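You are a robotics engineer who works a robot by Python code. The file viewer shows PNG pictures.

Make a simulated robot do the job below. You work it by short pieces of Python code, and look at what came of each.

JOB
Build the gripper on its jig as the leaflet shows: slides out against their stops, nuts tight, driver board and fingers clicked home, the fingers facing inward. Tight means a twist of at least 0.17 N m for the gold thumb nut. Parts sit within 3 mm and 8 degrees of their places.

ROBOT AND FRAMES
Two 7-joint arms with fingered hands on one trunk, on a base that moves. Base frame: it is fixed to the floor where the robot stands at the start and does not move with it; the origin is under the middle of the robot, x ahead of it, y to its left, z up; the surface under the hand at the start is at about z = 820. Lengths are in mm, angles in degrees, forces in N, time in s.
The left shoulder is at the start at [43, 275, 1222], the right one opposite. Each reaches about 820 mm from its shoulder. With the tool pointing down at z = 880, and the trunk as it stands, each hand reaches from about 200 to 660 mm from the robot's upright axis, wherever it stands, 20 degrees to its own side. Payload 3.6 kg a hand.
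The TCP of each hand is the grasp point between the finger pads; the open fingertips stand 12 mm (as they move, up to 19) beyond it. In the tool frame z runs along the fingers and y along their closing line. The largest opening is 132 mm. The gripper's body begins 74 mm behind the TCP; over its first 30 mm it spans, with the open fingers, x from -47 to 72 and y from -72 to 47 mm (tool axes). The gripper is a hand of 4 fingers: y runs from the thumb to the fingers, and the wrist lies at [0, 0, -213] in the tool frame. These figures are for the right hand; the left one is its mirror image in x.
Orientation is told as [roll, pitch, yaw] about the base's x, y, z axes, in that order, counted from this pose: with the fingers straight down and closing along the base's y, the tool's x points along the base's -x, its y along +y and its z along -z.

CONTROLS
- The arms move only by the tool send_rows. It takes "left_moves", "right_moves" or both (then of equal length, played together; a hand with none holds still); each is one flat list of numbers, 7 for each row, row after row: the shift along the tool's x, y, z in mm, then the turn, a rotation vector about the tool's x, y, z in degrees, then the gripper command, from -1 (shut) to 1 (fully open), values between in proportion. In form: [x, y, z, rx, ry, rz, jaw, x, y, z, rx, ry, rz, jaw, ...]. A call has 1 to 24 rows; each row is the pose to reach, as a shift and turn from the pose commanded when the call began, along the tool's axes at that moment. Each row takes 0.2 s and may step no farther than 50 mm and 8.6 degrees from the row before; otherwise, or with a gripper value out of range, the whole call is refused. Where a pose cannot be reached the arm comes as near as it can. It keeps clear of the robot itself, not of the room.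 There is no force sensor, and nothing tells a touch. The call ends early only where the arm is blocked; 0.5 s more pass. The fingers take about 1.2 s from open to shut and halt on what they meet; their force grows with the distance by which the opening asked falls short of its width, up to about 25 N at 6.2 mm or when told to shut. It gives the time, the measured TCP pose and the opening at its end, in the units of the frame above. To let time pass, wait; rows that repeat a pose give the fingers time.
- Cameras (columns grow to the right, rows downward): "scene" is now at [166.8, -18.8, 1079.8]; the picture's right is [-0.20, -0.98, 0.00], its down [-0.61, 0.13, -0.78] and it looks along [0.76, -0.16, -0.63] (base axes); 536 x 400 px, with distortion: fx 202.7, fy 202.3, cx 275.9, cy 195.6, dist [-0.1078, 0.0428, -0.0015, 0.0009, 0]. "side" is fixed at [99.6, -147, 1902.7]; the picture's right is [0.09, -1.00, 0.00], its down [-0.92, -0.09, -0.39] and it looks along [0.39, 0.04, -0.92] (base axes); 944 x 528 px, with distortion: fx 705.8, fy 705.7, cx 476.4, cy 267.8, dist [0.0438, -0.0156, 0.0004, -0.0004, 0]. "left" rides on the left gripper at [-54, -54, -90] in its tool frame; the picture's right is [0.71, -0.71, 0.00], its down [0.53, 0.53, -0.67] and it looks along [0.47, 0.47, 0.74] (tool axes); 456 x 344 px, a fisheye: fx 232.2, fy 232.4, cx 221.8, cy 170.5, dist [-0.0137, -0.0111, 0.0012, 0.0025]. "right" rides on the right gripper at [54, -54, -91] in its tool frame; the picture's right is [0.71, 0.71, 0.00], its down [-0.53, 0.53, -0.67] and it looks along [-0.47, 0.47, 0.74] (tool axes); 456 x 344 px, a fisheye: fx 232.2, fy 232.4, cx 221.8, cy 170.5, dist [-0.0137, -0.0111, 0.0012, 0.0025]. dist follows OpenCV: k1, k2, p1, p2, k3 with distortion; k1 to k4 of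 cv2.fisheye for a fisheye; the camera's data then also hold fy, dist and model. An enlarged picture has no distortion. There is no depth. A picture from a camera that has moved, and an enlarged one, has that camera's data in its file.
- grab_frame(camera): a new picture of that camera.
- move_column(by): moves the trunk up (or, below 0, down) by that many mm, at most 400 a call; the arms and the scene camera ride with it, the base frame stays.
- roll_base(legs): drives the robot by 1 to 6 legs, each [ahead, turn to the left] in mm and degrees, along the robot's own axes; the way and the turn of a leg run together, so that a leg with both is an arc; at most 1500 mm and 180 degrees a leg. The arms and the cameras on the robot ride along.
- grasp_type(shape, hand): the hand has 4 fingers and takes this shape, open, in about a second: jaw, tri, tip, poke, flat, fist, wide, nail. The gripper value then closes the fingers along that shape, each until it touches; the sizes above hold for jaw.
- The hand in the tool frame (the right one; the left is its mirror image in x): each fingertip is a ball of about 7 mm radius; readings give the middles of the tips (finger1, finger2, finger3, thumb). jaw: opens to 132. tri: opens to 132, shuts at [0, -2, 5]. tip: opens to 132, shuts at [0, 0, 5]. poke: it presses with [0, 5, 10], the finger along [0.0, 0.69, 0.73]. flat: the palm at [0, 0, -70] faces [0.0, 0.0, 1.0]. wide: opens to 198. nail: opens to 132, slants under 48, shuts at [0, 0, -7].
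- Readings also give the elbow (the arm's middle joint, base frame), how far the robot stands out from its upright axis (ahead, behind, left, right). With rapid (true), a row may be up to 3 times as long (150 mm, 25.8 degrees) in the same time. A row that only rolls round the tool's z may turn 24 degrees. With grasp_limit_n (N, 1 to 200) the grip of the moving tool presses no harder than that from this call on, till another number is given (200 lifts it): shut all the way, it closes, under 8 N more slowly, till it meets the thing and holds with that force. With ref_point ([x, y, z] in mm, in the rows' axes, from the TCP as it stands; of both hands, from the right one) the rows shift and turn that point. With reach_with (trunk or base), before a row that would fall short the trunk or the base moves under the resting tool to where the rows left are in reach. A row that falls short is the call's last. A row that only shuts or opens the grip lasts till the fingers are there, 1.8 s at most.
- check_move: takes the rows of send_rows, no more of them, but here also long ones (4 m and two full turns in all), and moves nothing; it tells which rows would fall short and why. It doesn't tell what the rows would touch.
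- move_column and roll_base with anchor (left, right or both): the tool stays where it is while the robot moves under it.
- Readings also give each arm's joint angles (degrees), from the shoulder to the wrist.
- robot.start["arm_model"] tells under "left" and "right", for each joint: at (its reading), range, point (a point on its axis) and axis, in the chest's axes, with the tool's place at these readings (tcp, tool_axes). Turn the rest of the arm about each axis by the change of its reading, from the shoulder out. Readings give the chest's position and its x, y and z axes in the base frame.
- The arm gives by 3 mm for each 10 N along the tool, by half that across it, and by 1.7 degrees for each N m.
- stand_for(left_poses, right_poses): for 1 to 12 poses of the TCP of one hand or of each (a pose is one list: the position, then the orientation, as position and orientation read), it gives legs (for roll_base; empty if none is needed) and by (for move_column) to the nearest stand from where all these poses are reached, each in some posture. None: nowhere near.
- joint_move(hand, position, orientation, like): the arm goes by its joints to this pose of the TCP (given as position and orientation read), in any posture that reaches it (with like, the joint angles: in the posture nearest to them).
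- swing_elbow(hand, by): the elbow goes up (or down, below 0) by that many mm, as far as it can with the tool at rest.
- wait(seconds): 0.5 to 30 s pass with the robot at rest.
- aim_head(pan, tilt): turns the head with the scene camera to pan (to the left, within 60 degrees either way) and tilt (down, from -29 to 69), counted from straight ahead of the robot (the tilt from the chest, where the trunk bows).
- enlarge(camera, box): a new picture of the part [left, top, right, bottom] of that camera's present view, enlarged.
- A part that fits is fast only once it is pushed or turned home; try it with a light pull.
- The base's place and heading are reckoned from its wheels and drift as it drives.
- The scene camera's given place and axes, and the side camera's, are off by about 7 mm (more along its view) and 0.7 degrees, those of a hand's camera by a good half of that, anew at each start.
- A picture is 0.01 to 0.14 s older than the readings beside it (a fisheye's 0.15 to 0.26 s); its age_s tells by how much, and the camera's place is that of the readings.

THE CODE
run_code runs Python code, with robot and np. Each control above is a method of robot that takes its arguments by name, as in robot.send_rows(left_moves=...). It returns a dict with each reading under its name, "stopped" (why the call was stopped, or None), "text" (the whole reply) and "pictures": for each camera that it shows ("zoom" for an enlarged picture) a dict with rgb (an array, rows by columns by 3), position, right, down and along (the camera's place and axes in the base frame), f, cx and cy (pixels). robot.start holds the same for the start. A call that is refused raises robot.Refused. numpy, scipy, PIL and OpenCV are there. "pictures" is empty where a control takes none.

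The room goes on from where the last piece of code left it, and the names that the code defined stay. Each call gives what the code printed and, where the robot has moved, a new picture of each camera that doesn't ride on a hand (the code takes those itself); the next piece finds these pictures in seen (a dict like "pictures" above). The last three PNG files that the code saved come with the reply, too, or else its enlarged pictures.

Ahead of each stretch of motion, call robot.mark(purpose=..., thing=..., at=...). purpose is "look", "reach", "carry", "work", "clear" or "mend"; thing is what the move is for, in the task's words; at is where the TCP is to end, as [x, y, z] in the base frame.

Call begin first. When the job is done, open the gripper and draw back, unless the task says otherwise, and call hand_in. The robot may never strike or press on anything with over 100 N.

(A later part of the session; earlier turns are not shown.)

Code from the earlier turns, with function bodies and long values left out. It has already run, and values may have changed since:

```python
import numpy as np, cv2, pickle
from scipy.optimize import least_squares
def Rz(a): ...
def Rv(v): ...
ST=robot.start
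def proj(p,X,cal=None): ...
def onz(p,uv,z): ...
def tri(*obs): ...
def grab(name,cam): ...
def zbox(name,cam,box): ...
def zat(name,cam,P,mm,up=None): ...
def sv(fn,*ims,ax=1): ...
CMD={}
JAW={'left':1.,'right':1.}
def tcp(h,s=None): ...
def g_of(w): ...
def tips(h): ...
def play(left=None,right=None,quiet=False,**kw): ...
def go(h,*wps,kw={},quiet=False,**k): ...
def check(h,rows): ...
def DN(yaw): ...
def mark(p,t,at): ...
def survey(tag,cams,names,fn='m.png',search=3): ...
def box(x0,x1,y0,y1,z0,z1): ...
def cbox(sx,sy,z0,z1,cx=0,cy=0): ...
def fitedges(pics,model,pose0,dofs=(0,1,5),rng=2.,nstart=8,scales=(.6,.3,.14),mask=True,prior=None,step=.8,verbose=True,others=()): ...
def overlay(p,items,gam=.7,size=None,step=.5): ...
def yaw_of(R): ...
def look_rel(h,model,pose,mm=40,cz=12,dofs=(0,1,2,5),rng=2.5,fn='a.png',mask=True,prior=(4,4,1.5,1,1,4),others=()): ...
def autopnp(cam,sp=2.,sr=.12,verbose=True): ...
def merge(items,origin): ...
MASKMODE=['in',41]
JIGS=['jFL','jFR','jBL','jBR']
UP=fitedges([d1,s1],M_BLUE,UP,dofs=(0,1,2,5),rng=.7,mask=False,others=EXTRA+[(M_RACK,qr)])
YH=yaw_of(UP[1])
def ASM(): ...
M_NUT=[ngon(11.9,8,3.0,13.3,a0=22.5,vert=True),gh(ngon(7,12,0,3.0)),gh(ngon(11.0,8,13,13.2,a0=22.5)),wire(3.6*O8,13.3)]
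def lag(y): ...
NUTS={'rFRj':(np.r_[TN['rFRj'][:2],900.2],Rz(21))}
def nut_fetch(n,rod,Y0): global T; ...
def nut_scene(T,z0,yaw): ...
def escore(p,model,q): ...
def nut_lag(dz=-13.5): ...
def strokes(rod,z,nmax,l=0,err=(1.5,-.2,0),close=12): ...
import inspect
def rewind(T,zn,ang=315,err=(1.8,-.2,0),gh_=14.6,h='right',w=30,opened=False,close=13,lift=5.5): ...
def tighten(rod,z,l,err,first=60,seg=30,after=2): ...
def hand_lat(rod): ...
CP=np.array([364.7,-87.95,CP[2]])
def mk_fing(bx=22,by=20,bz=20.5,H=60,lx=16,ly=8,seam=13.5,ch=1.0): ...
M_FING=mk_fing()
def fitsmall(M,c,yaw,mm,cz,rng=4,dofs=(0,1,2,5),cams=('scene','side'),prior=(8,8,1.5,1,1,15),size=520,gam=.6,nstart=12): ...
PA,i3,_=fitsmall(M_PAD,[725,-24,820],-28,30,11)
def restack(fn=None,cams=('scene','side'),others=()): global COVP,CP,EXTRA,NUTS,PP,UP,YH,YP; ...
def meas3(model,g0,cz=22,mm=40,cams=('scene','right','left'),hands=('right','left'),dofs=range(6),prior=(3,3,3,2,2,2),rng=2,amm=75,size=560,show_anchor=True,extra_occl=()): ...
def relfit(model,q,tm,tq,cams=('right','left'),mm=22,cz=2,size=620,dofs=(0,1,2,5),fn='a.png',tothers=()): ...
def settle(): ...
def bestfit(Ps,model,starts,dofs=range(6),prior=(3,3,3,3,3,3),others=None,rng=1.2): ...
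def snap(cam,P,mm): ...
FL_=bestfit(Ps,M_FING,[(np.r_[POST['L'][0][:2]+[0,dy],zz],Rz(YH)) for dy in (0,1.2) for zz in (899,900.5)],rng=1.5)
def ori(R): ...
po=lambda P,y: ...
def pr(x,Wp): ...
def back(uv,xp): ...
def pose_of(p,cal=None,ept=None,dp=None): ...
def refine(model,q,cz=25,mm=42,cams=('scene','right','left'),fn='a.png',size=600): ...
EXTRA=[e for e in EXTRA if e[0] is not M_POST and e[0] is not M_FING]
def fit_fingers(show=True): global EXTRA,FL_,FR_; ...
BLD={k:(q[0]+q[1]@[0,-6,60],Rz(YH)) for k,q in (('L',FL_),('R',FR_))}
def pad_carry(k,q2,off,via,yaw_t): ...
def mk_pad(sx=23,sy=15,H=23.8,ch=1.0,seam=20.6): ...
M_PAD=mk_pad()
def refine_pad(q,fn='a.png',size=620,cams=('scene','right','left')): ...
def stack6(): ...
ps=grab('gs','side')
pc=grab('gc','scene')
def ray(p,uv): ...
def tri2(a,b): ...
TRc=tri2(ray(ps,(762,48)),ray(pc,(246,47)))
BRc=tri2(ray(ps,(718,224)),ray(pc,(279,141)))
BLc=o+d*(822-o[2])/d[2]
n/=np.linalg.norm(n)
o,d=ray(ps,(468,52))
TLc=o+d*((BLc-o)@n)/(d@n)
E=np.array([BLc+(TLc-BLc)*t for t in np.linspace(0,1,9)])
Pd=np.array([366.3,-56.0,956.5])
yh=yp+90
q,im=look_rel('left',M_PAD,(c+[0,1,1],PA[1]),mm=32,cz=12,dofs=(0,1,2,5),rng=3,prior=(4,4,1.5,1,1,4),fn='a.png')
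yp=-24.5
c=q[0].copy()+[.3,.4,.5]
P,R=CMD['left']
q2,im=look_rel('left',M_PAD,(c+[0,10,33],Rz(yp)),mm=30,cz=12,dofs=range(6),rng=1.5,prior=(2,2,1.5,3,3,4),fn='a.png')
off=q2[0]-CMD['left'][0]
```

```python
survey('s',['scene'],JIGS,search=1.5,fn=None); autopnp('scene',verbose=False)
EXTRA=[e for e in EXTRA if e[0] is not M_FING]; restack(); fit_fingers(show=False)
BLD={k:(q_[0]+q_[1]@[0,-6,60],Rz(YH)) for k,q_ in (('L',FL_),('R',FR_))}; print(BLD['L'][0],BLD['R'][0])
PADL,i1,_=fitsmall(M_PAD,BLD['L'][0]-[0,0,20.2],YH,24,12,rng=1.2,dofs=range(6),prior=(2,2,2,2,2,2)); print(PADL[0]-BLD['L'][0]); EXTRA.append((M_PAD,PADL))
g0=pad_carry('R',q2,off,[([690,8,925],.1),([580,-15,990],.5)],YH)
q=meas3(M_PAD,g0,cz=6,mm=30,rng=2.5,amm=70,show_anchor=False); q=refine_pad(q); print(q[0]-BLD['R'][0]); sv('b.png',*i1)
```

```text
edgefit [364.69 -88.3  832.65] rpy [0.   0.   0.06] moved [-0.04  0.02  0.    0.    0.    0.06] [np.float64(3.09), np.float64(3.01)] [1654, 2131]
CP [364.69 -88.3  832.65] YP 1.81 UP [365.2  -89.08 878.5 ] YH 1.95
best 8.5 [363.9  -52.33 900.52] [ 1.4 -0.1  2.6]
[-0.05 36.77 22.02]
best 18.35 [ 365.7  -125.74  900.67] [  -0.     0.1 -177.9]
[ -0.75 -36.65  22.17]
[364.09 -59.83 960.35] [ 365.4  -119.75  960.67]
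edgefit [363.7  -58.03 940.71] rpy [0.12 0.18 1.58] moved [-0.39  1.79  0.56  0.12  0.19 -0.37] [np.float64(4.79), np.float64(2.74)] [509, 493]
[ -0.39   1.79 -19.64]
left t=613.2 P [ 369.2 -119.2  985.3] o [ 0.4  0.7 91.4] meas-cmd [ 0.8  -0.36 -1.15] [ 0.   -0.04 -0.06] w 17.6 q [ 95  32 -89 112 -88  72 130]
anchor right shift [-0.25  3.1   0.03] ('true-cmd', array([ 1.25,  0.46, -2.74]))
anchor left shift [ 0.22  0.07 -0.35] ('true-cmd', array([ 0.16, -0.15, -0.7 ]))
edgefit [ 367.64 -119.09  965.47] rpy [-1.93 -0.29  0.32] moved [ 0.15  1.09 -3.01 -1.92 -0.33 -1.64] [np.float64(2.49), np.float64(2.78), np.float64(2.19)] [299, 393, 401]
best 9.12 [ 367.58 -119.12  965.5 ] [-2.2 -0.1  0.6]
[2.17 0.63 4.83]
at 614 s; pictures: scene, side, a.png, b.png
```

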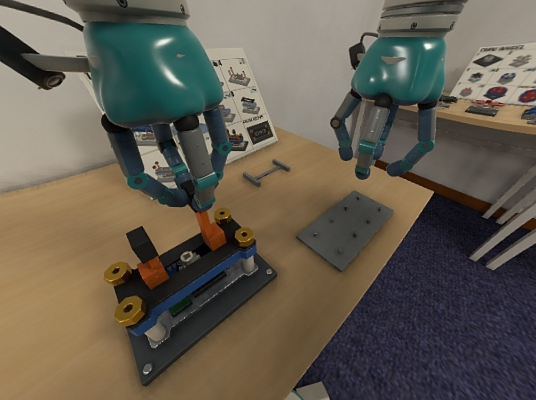

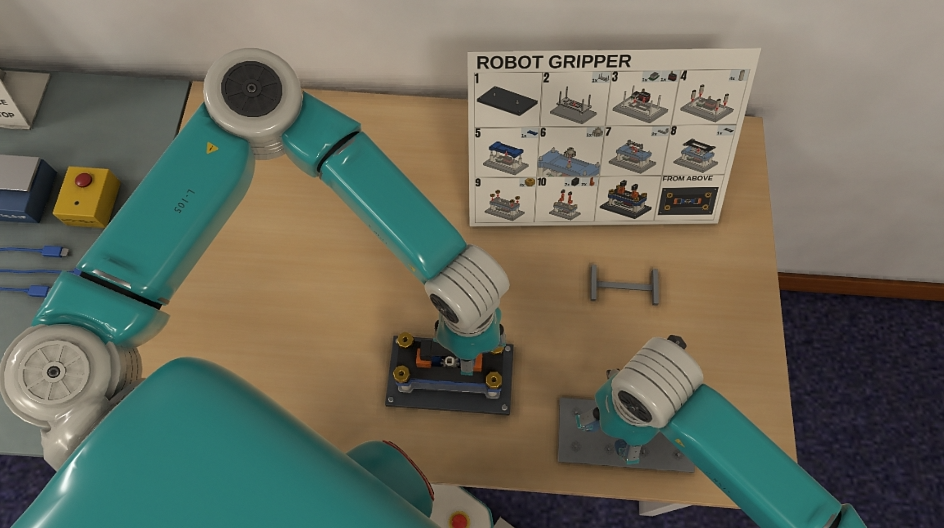

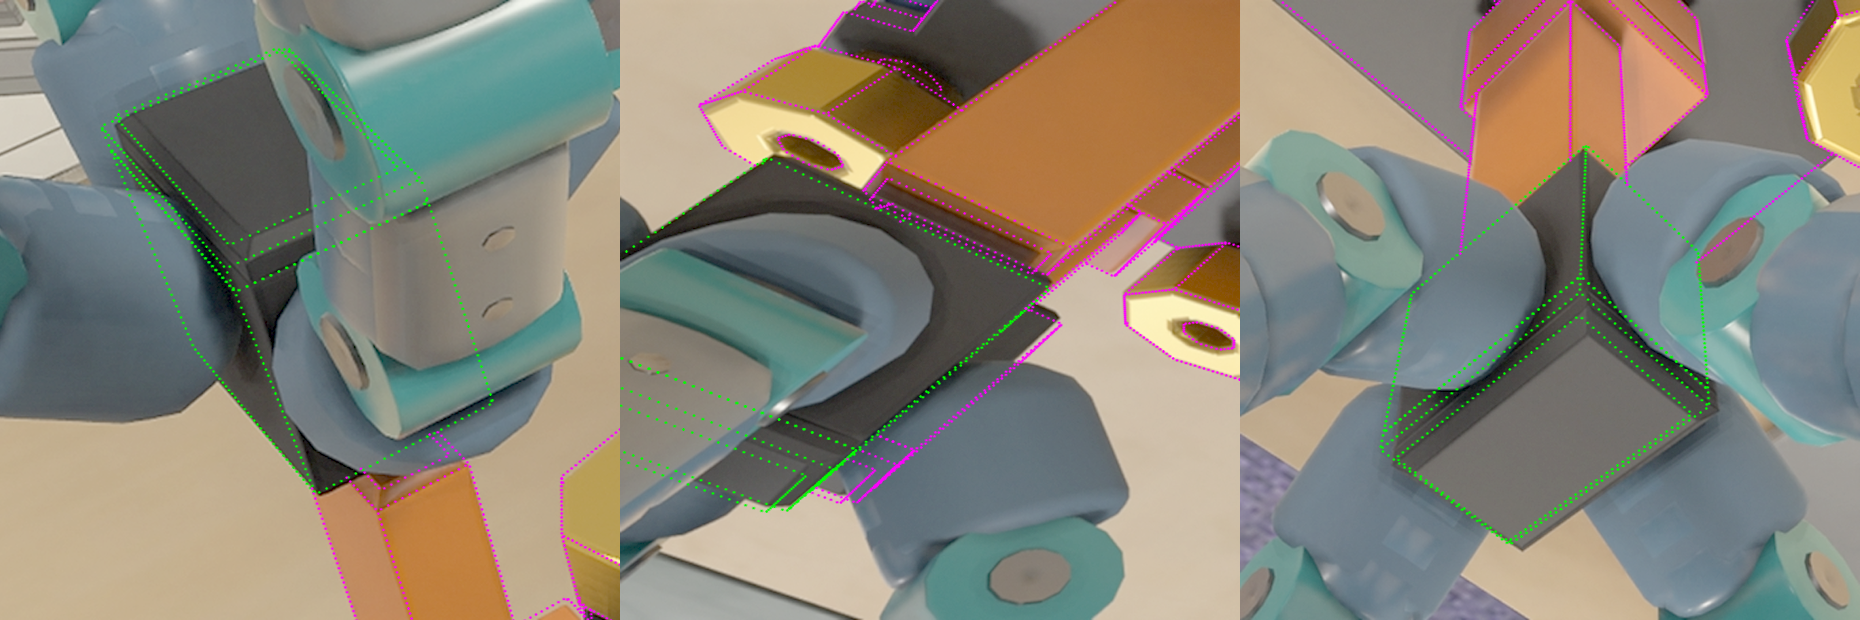

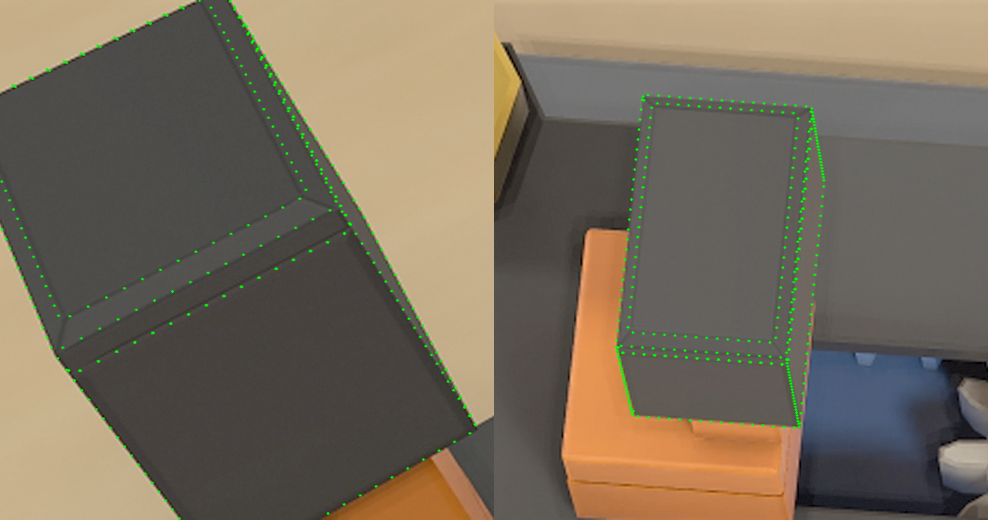

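```python
Ps=[zat('k_'+k,k,q[0]+[0,0,7],{'scene':34,'right':27,'left':27}[k]) for k in ('scene','right','left')]
q=bestfit(Ps,M_PAD,[(q[0]+[0,dy,0],Rv([rx,ry,0])@Rz(yz)) for dy in (0,-.4) for rx in (0,1.5,3) for ry in (0,) for yz in (1,2.5)],rng=.5,prior=(2,2,2,1.5,1.5,1.5))
ims=[overlay(p,[(M_PAD,q),(M_FING,FR_)],gam=.5,size=620,step=.6) for p in Ps]; sv('a.png',*[i[:,max(0,(i.shape[1]-620)//2):(i.shape[1]+620)//2] for i in ims]); print(q[0]-BLD['R'][0])
```

```text
best 9.72 [ 367.41 -118.87  965.36] [1.3 0.8 1.6]
[2.   0.88 4.69]
at 614 s; pictures: a.png
```

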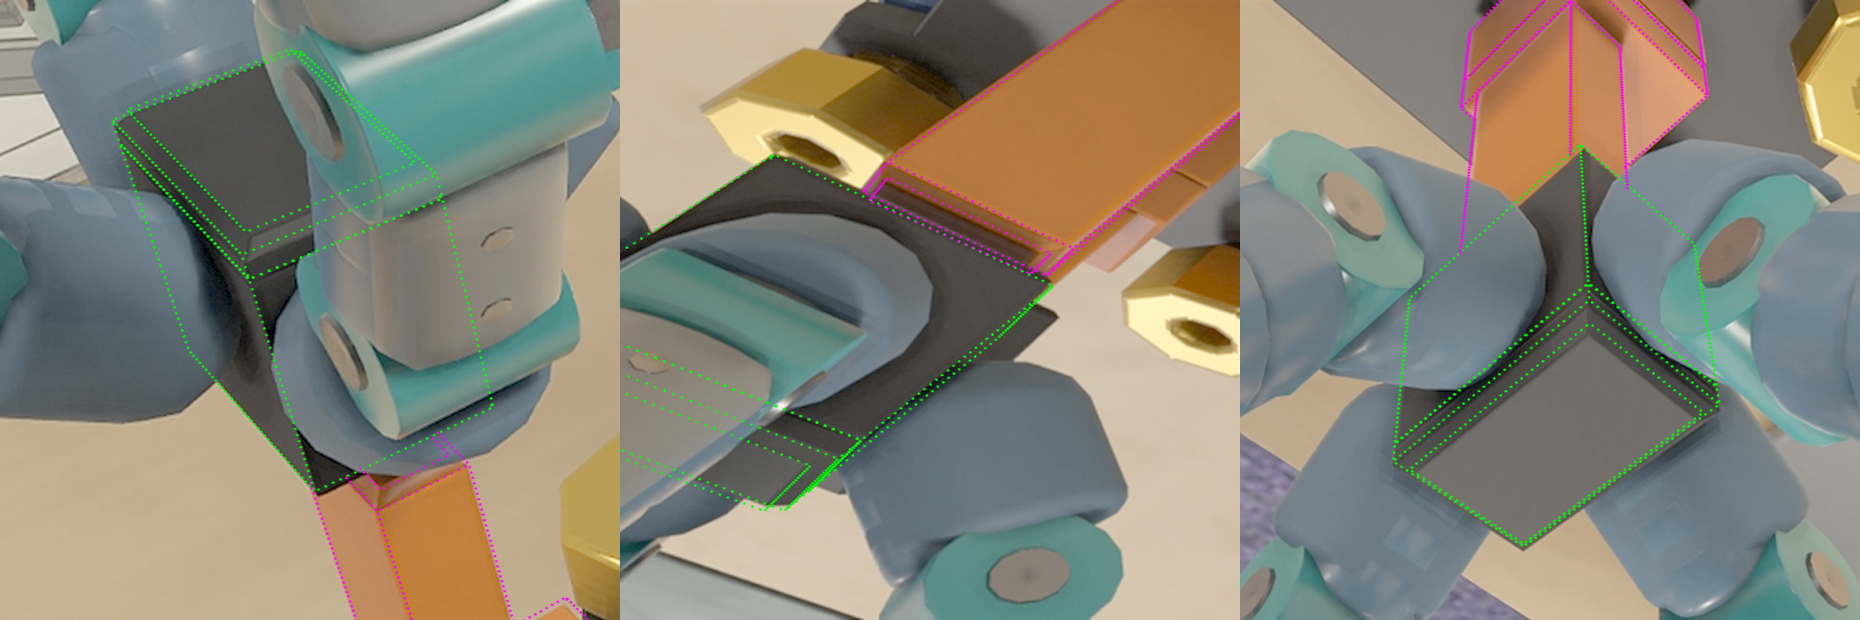

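```python
P,R=CMD['left']; go('left',(P+[-1.9,-.8,-2.7],R),n=2,quiet=True); settle()
q=meas3(M_PAD,(q[0]+[-1.9,-.8,-2.7],Rv([.8,0,0])@Rz(1.8)),cz=6,mm=30,rng=1.2,amm=70,show_anchor=False,dofs=(0,1,2)); print(q[0]-BLD['R'][0],CMD['left'][0],tcp('left')[0])
```

```text
anchor right shift [-0.17  2.72  0.23] ('true-cmd', array([ 1.32,  0.17, -2.53]))
anchor left shift [-0.65  0.45  0.07] ('true-cmd', array([-0.65, -0.95, -0.49]))
edgefit [ 364.98 -120.63  963.67] rpy [ 0.8  -0.03  1.8 ] moved [-0.53 -0.96  1.01  0.    0.    0.  ] [np.float64(2.22), np.float64(2.78), np.float64(2.91)] [280, 515, 379]
[-0.43 -0.88  3.  ] [ 366.5  -119.64  983.75] [ 364.6 -119.   983. ]
at 615 s; pictures: scene, side, a.png
```

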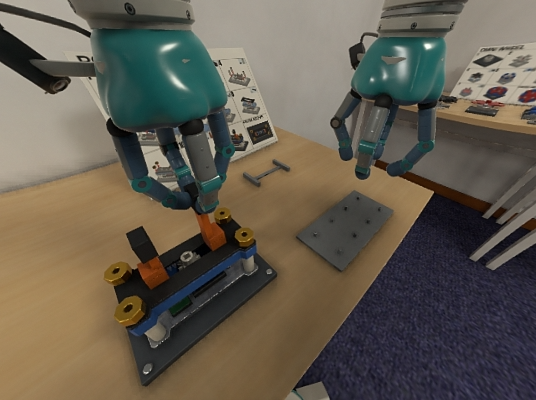

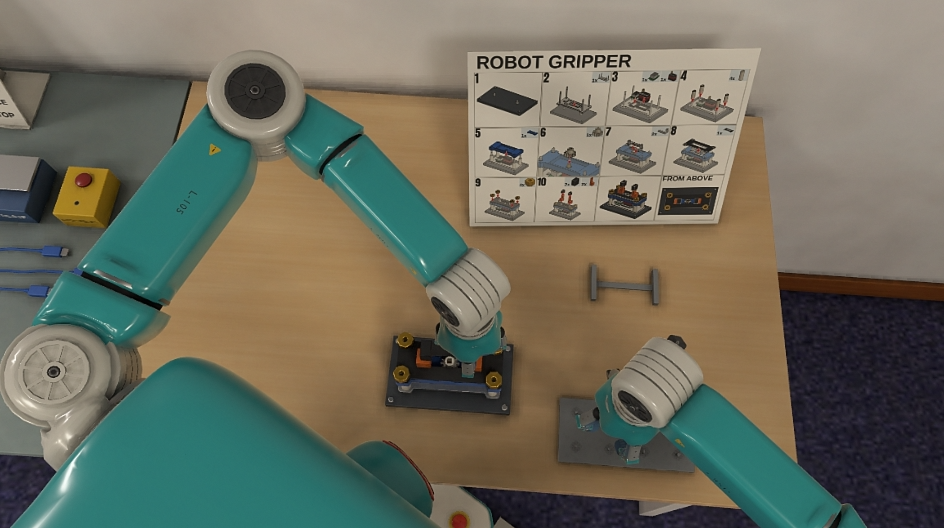

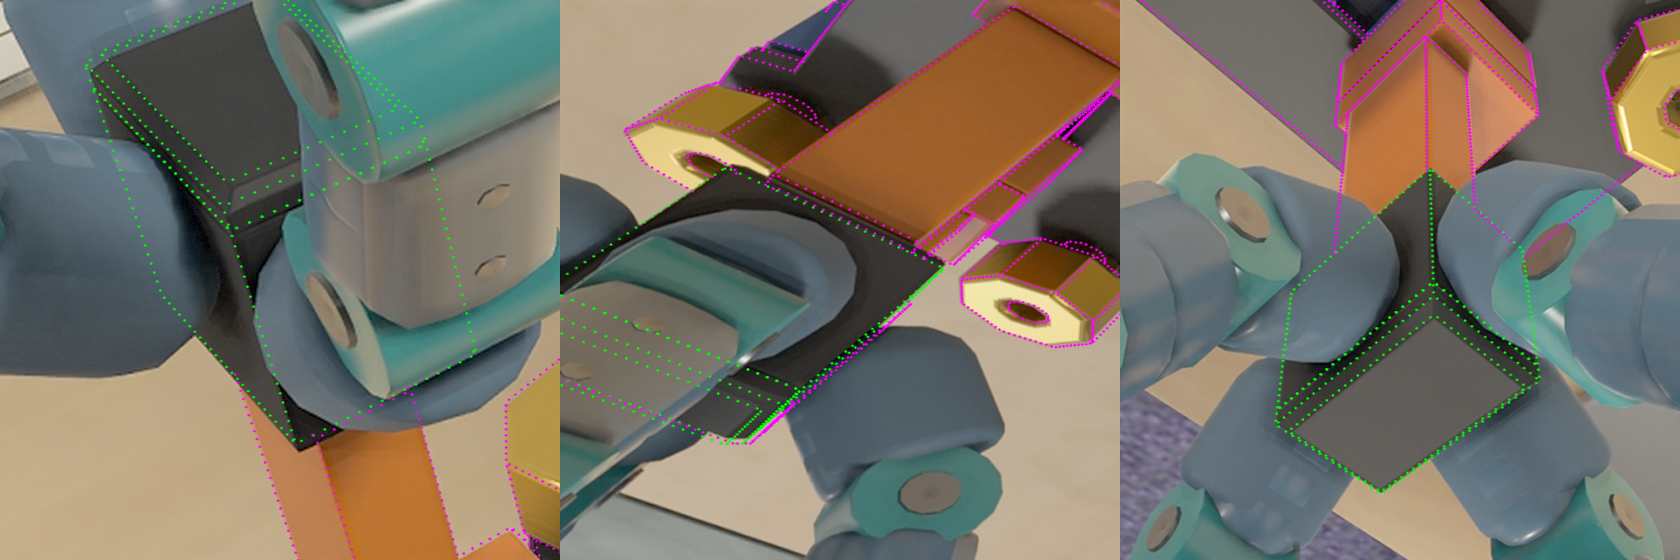

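```python
P,R=CMD['left']; mark('work','pad',BLD['R'][0]+[0,0,-1]); d=np.array([.45,.6,0])
play(left=[(P+d+[0,0,-z],R,JAW['left']) for z in (1.5,4,7,11)],quiet=True); settle()
q=meas3(M_PAD,(BLD['R'][0]+[0,0,-8],Rv([.5,0,0])@Rz(1.9)),cz=6,mm=30,rng=2,amm=70,show_anchor=False,dofs=(0,1,2)); print(q[0]-BLD['R'][0],CMD['left'][0],tcp('left')[0],ST['left_grip_width'])
```

```text
anchor right shift [-0.22  2.57  0.41] ('true-cmd', array([ 1.27,  0.01, -2.35]))
anchor left shift [ 1.13 -0.11 -1.73] ('true-cmd', array([-1.17, -1.31, -1.79]))
edgefit [ 364.99 -119.74  952.91] rpy [ 0.5  -0.02  1.9 ] moved [-0.41  0.02  0.24  0.    0.    0.  ] [np.float64(1.41), np.float64(2.43), np.float64(2.32)] [308, 597, 364]
[-0.41  0.02 -7.76] [ 366.95 -119.04  972.75] [ 366.1 -120.2  972. ] 17.5
at 617 s; pictures: scene, side, a.png
```

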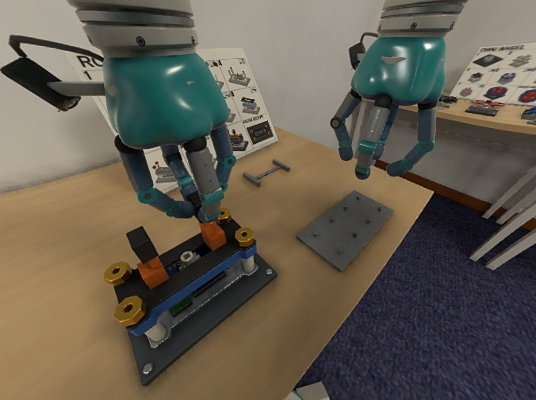

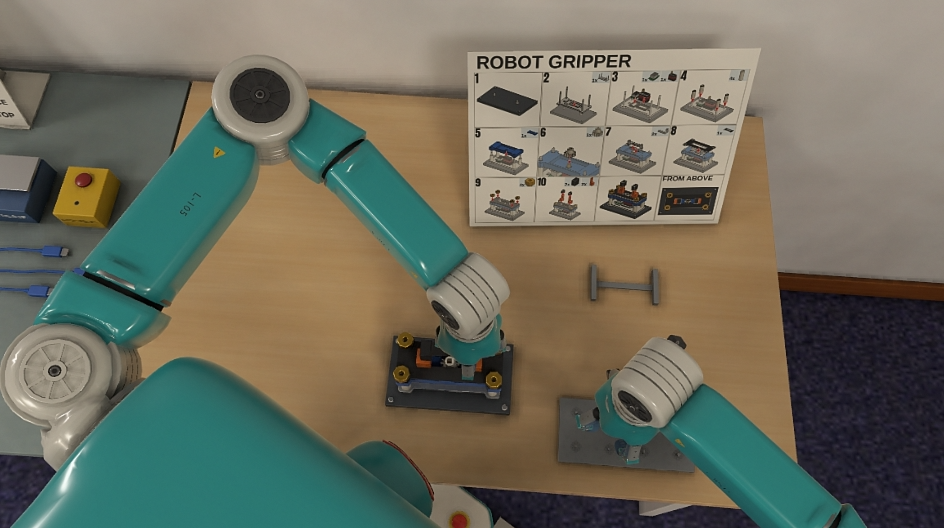

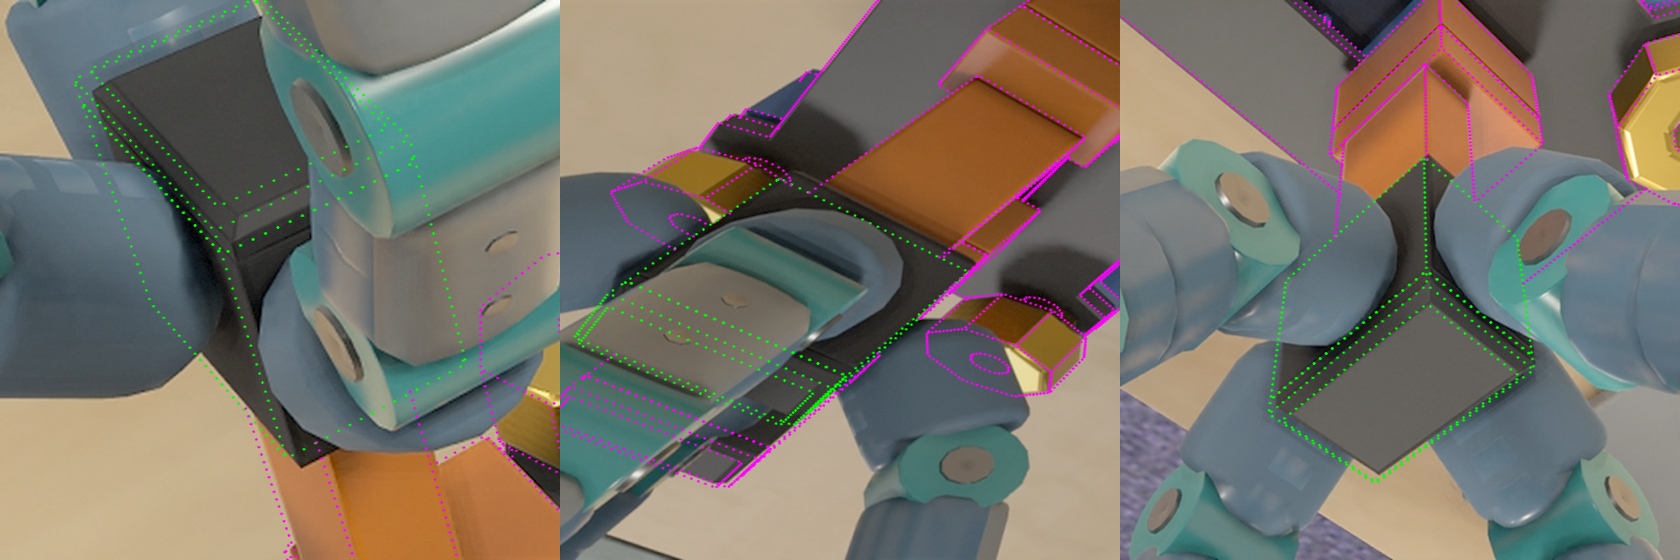

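```python
P,R=CMD['left']; d=np.array([.2,0,0])
play(left=[(P+d+[0,0,-z],R,-1) for z in (4,8.5,12.5,16.5,20.5)],quiet=True); settle()
q=meas3(M_PAD,(BLD['R'][0]+[0,-.6,-20.3],Rz(YH)),cz=6,mm=30,rng=2,amm=70,show_anchor=False); q=refine_pad(q); print(q[0]-BLD['R'][0],CMD['left'][0],tcp('left')[0],ST['left_grip_width'],tips('left').round(1).tolist())
```

```text
anchor right shift [-0.61  1.46  0.58] ('true-cmd', array([ 0.16, -0.08, -1.56]))
anchor left shift [ 0.43  0.44 -1.61] ('true-cmd', array([-1.32, -1.03,  6.02]))
edgefit [ 365.12 -120.22  940.11] rpy [-2.45 -0.04  1.42] moved [-0.29  0.13 -0.26 -2.45 -0.11 -0.53] [np.float64(2.56), np.float64(2.63), np.float64(2.36)] [379, 487, 396]
best 11.69 [ 365.14 -120.23  940.11] [-2.5 -0.1  1.5]
[ -0.27  -0.48 -20.56] [ 367.15 -119.04  952.25] [ 365.5 -119.8  958.3] 18.3 [[-9.7, 0.1, 2.9], [0.2, 15.3, 4.6], [11.0, -0.2, 3.0], [0.0, -13.9, 3.9]]
at 619 s; pictures: scene, side, a.png
```

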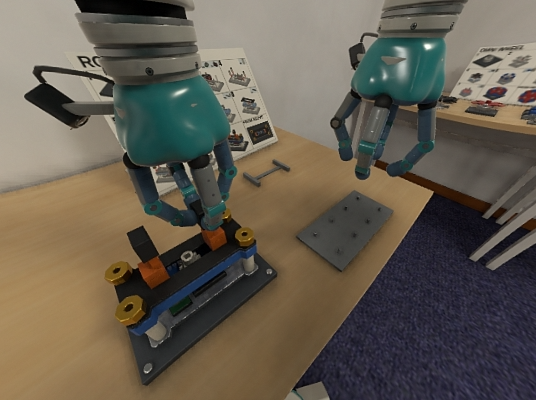

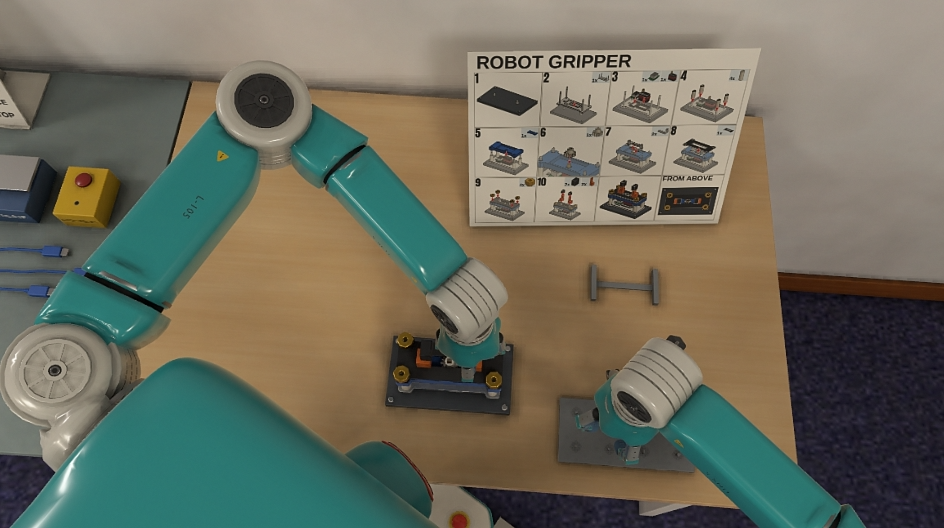

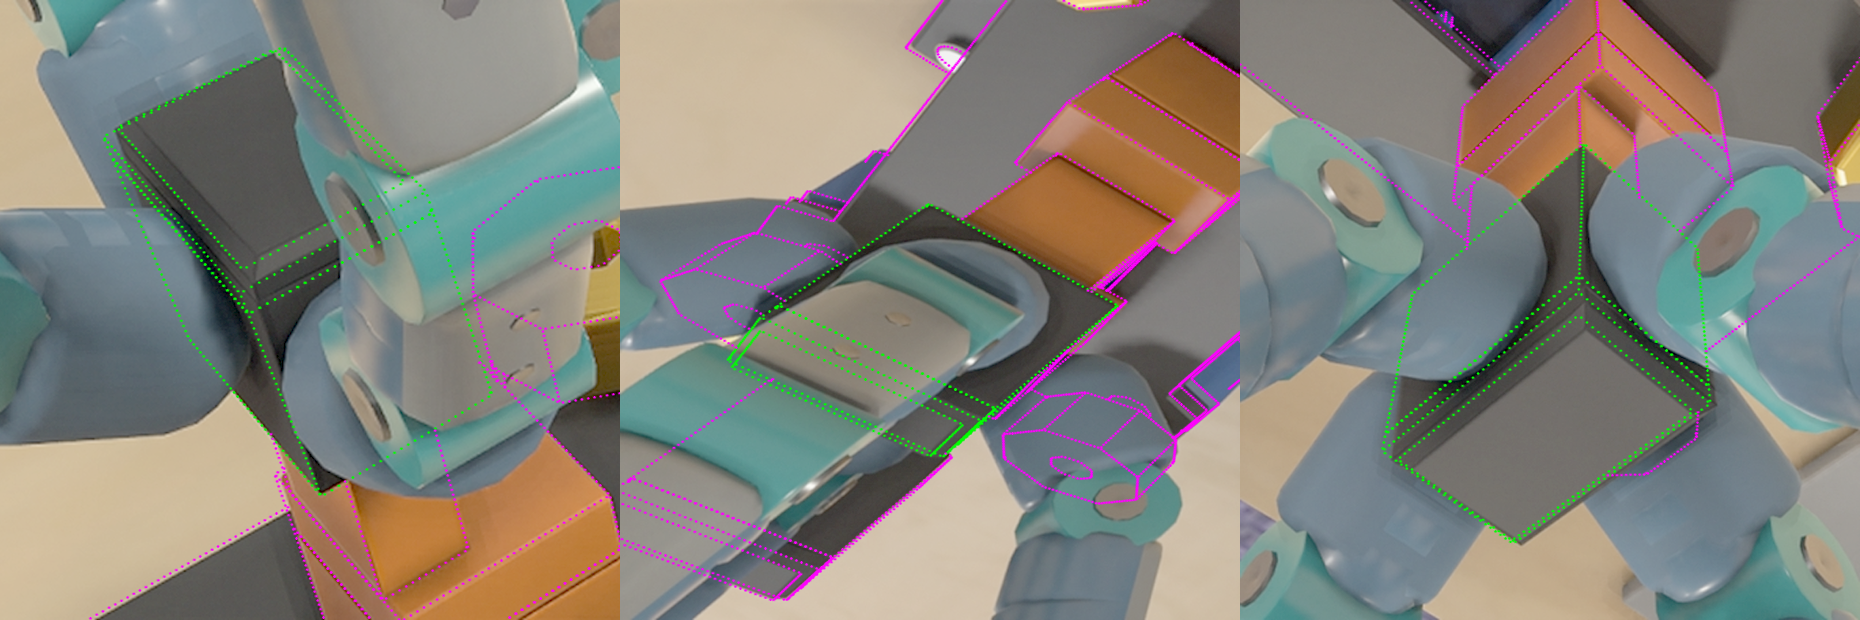

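```python
P,R=CMD['left']; Pd=np.array([367.0,-119.3,958.3])
play(left=[(Pd-[0,0,2.5],R,-1),(Pd,R,-1)],quiet=True)
mark('clear','pad',[450,130,1040]); play(left=[(Pd,R,g_of(33))],quiet=True,grasp_limit_n=200)
go('left',(Pd+[0,0,42],DN(91.5),g_of(35)),([420,-20,1035],DN(80),g_of(70)),([470,130,1040],DN(70),1),v=42,blend=14)
settle(); MASKMODE[:]=['all',0]; survey('s',['scene'],JIGS,search=1.5,fn=None); autopnp('scene')
EXTRA=[e for e in EXTRA if e[0] is not M_FING and e[0] is not M_PAD]; restack(); qs=stack6()
M_FB=[cbox(22,20,0,13.5),cbox(22,20,13.5,20.5),box(-8,8,-10,-2,20.5,40),dict(cbox(23,15,40,60.6,0,-6)),cbox(23,15,60.6,62.8,0,-6)]
res={}; ims=[]
for k,s,y in (('L',1,0),('R',-1,180)):
    c=UP[0]+UP[1]@[0,s*36.5,0]; c[2]=900.4
    Ps=[zat('k_'+n,n,c+[0,0,30],52) for n in ('scene','side')]
    pad0=(c+Rz(YH+y)@[0,-6,40],Rz(YH))
    qp=bestfit(Ps,M_PAD,[(pad0[0]+[0,dy,0],pad0[1]) for dy in (-.5,.5)],rng=1,others=[])
    qf=bestfit(Ps,M_FING,[(c+[0,dy,0],Rz(YH+y)) for dy in (-.5,.5)],rng=1,others=[(M_PAD,qp)]+[(M_NUT,v) for v in NUTS.values()],dofs=(0,1,2,5))
    res[k]=(qf,qp); print(k,'finger',(UP[1].T@(qf[0]-UP[0])).round(2),'pad',(UP[1].T@(qp[0]-UP[0])).round(2))
ALLM=merge(ASM()+[(M_FING,res[k][0]) for k in res]+[(M_PAD,res[k][1]) for k in res],CP)
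sv('a.png',overlay(zat('t','scene',CP+[0,0,55],135),[],gam=.65,size=900))
sv('b.png',overlay(zat('t','side',CP+[0,0,50],120),[],gam=.65,size=800))
sv('c.png',overlay(zat('t','scene',CP+[0,0,55],135),[(ALLM,(CP,np.eye(3)))],gam=.65,size=900,step=1.2))
```

```text
left t=622.7 P [ 467.6  129.4 1038.5] o [ 0.4  0.  70.3] meas-cmd [-2.4 -0.6 -1.5] [0.14 0.38 0.3 ] w 125.2 q [ 88  88 -86 140 -83  76  79]
pnp scene dp [ 0.19  0.08 -0.19  0.01  0.01 -0.01] +- [0.25 0.26 0.27] used {'jFL': 0.9, 'jFR': 0.3, 'jBL': 0.7}
edgefit [364.67 -88.33 832.65] rpy [ 0.    0.   -0.05] moved [-0.02 -0.03  0.    0.    0.   -0.05] [np.float64(3.15), np.float64(3.02)] [1679, 2135]
CP [364.67 -88.33 832.65] YP 1.76 UP [365.17 -89.12 878.5 ] YH 1.90
edgefit [364.74 -88.29 832.34] rpy [-0.05  0.12 -0.03] moved [ 0.07  0.04 -0.31 -0.05  0.12 -0.03] [np.float64(3.64), np.float64(3.24)] [1585, 1889]
best 14.59 [363.96 -58.   940.  ] [0.1 0.7 1.6]
best 9.07 [364.13 -52.39 899.67] [0.  0.  1.5]
L finger [ 0.18 36.74 21.17] pad [-0.18 31.14 61.5 ]
best 13.21 [ 365.03 -119.71  940.14] [0.4 0.5 1.8]
best 11.38 [ 365.82 -125.8   899.91] [   0.     0.  -177.9]
R finger [ -0.57 -36.68  21.41] pad [ -1.16 -30.57  61.64]
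at 623 s; pictures: scene, side, a.png, b.png, c.png
```

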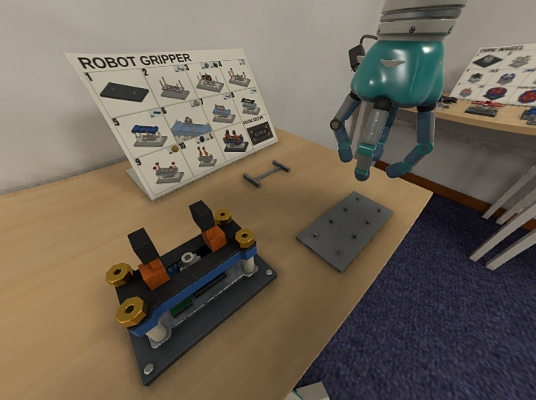

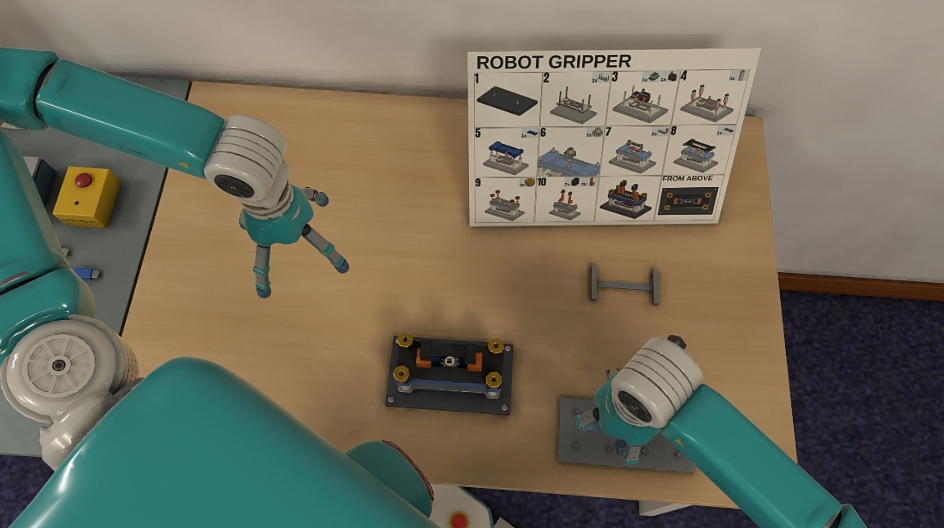

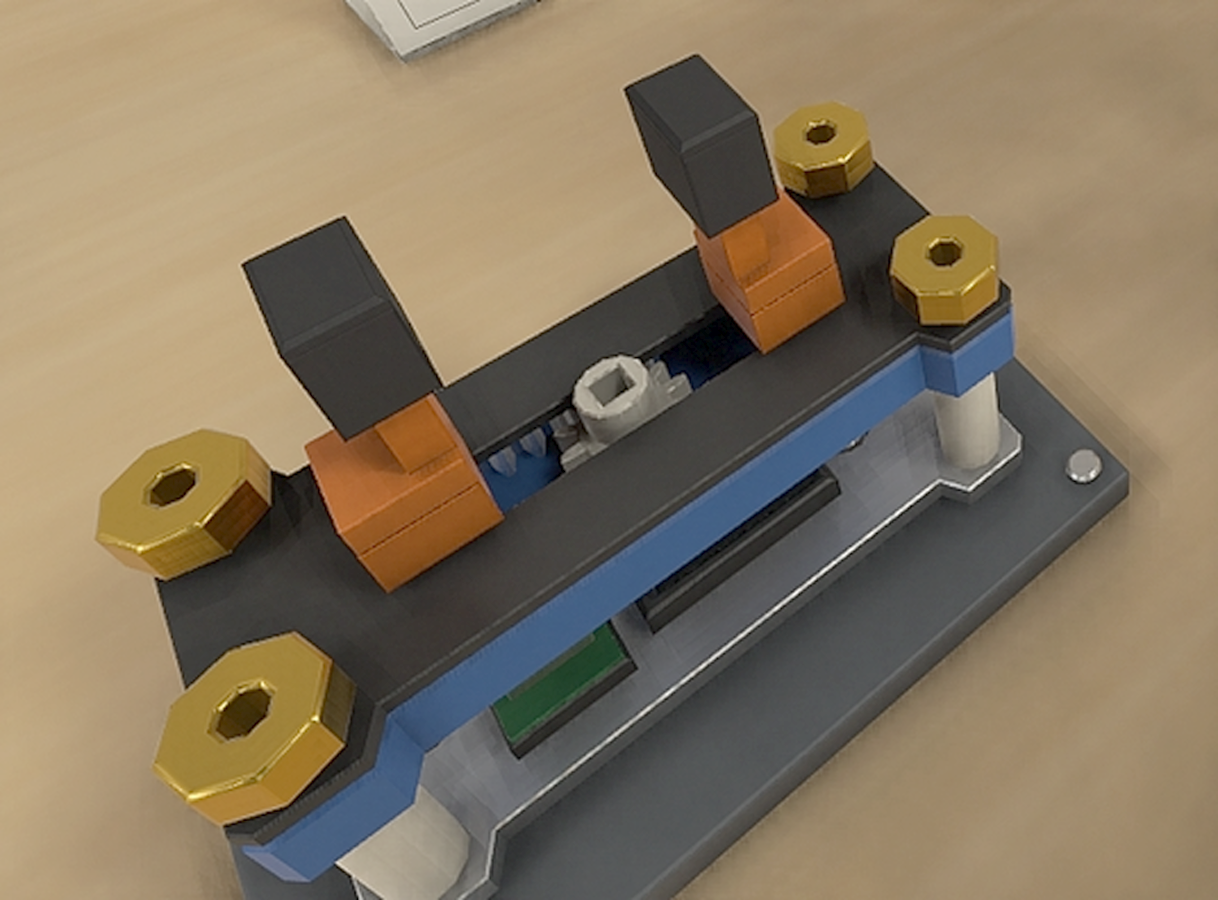

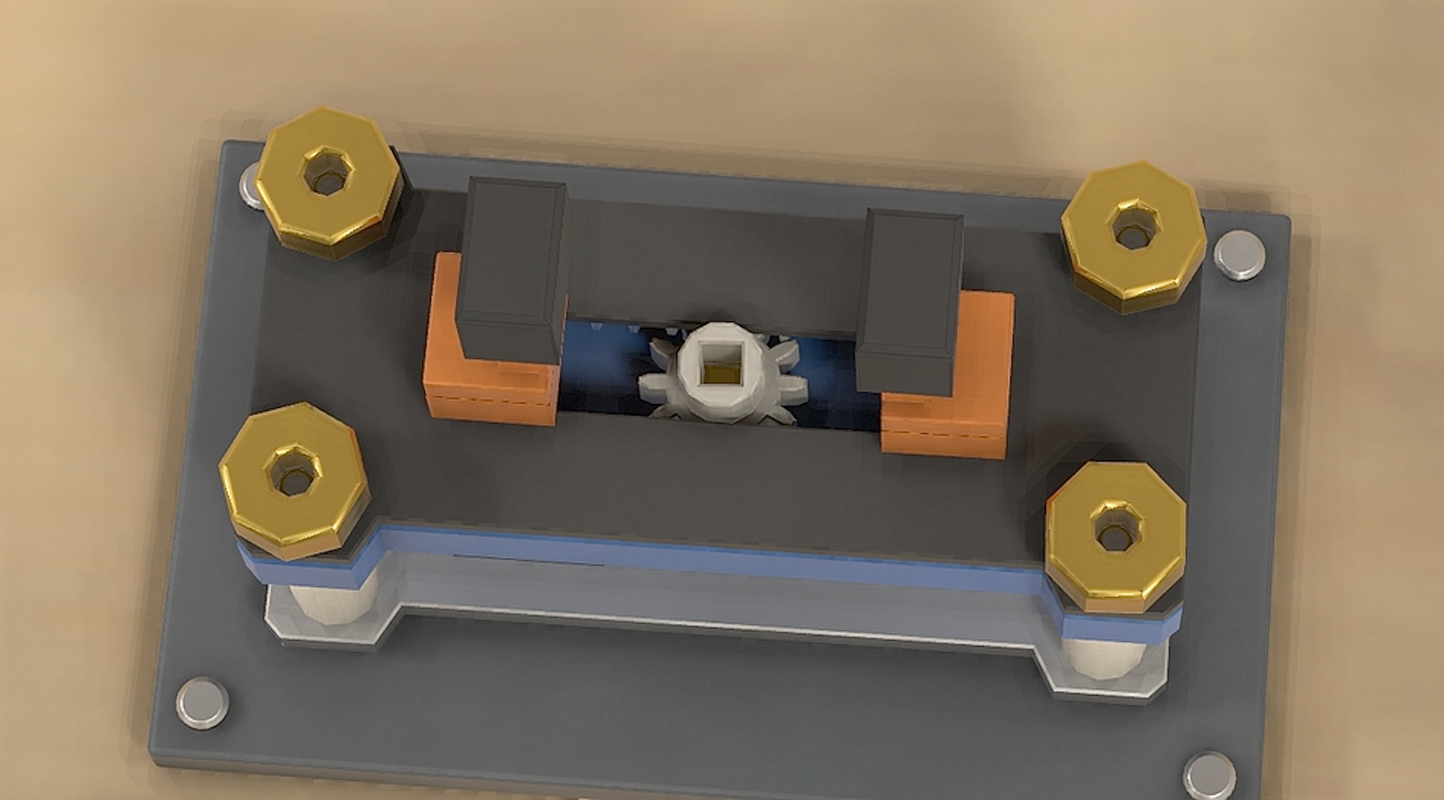

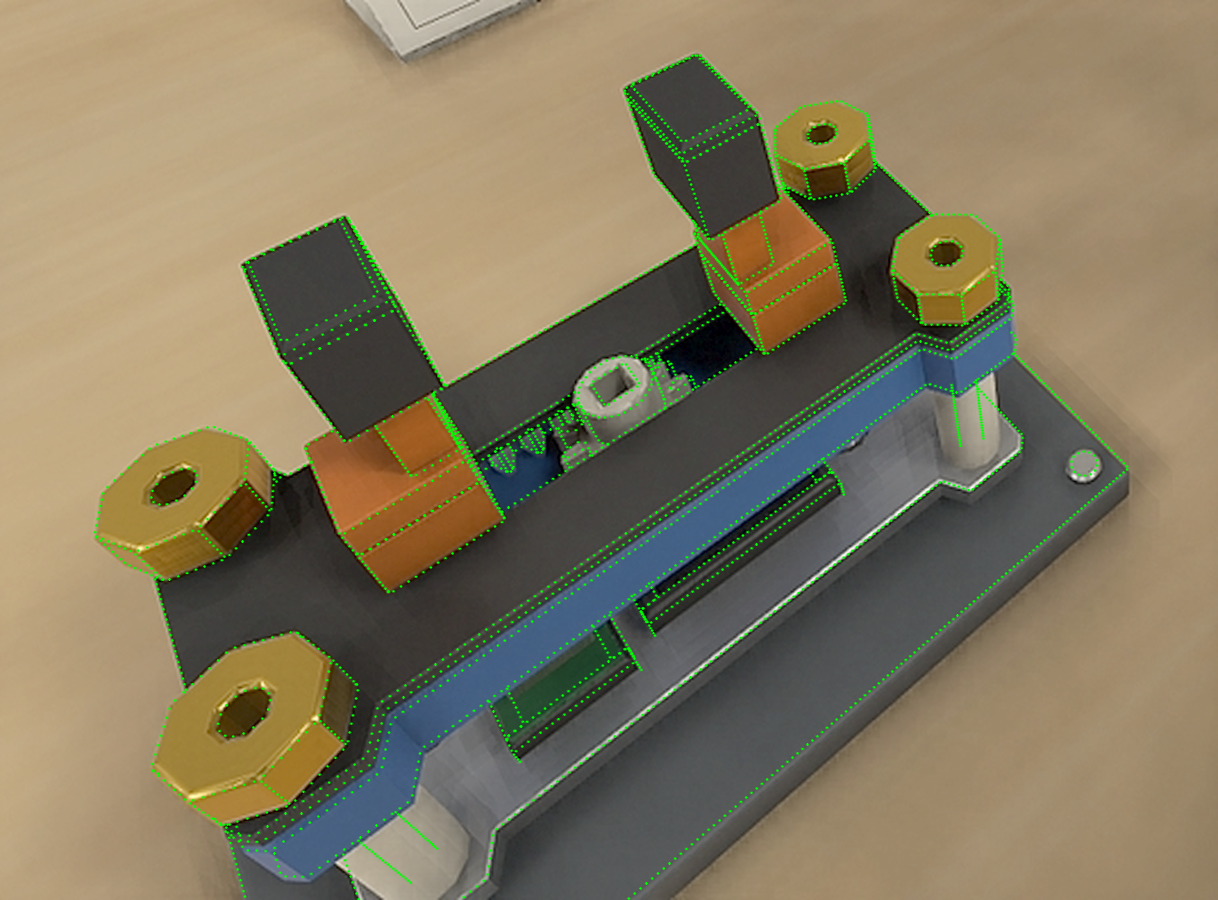

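```python
sv('a.png',overlay(zbox('x','side',[465,45,765,230]),[],size=1050))
sv('b.png',overlay(zbox('x','side',[110,70,810,520]),[],size=900))
for k,v in NUTS.items():
    Ps=[zat('k_'+n,n,v[0]+[0,0,7],22) for n in ('scene','side')]
    qn=fitedges(Ps,M_NUT,v,dofs=(0,1,2,5),rng=1,prior=(1,1,2,1,1,10),step=.5,nstart=4,verbose=False); print(k,qn[0].round(1),'yaw change %.1f'%(yaw_of(qn[1])-yaw_of(v[1])))
print(ST['left_position'],ST['right_position'],ST['left_grip_width'],ST['right_grip_width'])
```

```text
rFRj [ 342.1 -155.1  899.7] yaw change 1.9
rBLj [387.8 -21.6 899.9] yaw change 3.7
rFLj [337.9 -23.2 899.7] yaw change -0.4
rBRj [ 392.  -153.5  899.7] yaw change 1.6
[467.8, 128.4, 1040.0] [288.0, -317.4, 982.9] 131.0 44.4
at 623 s; pictures: a.png, b.png
```

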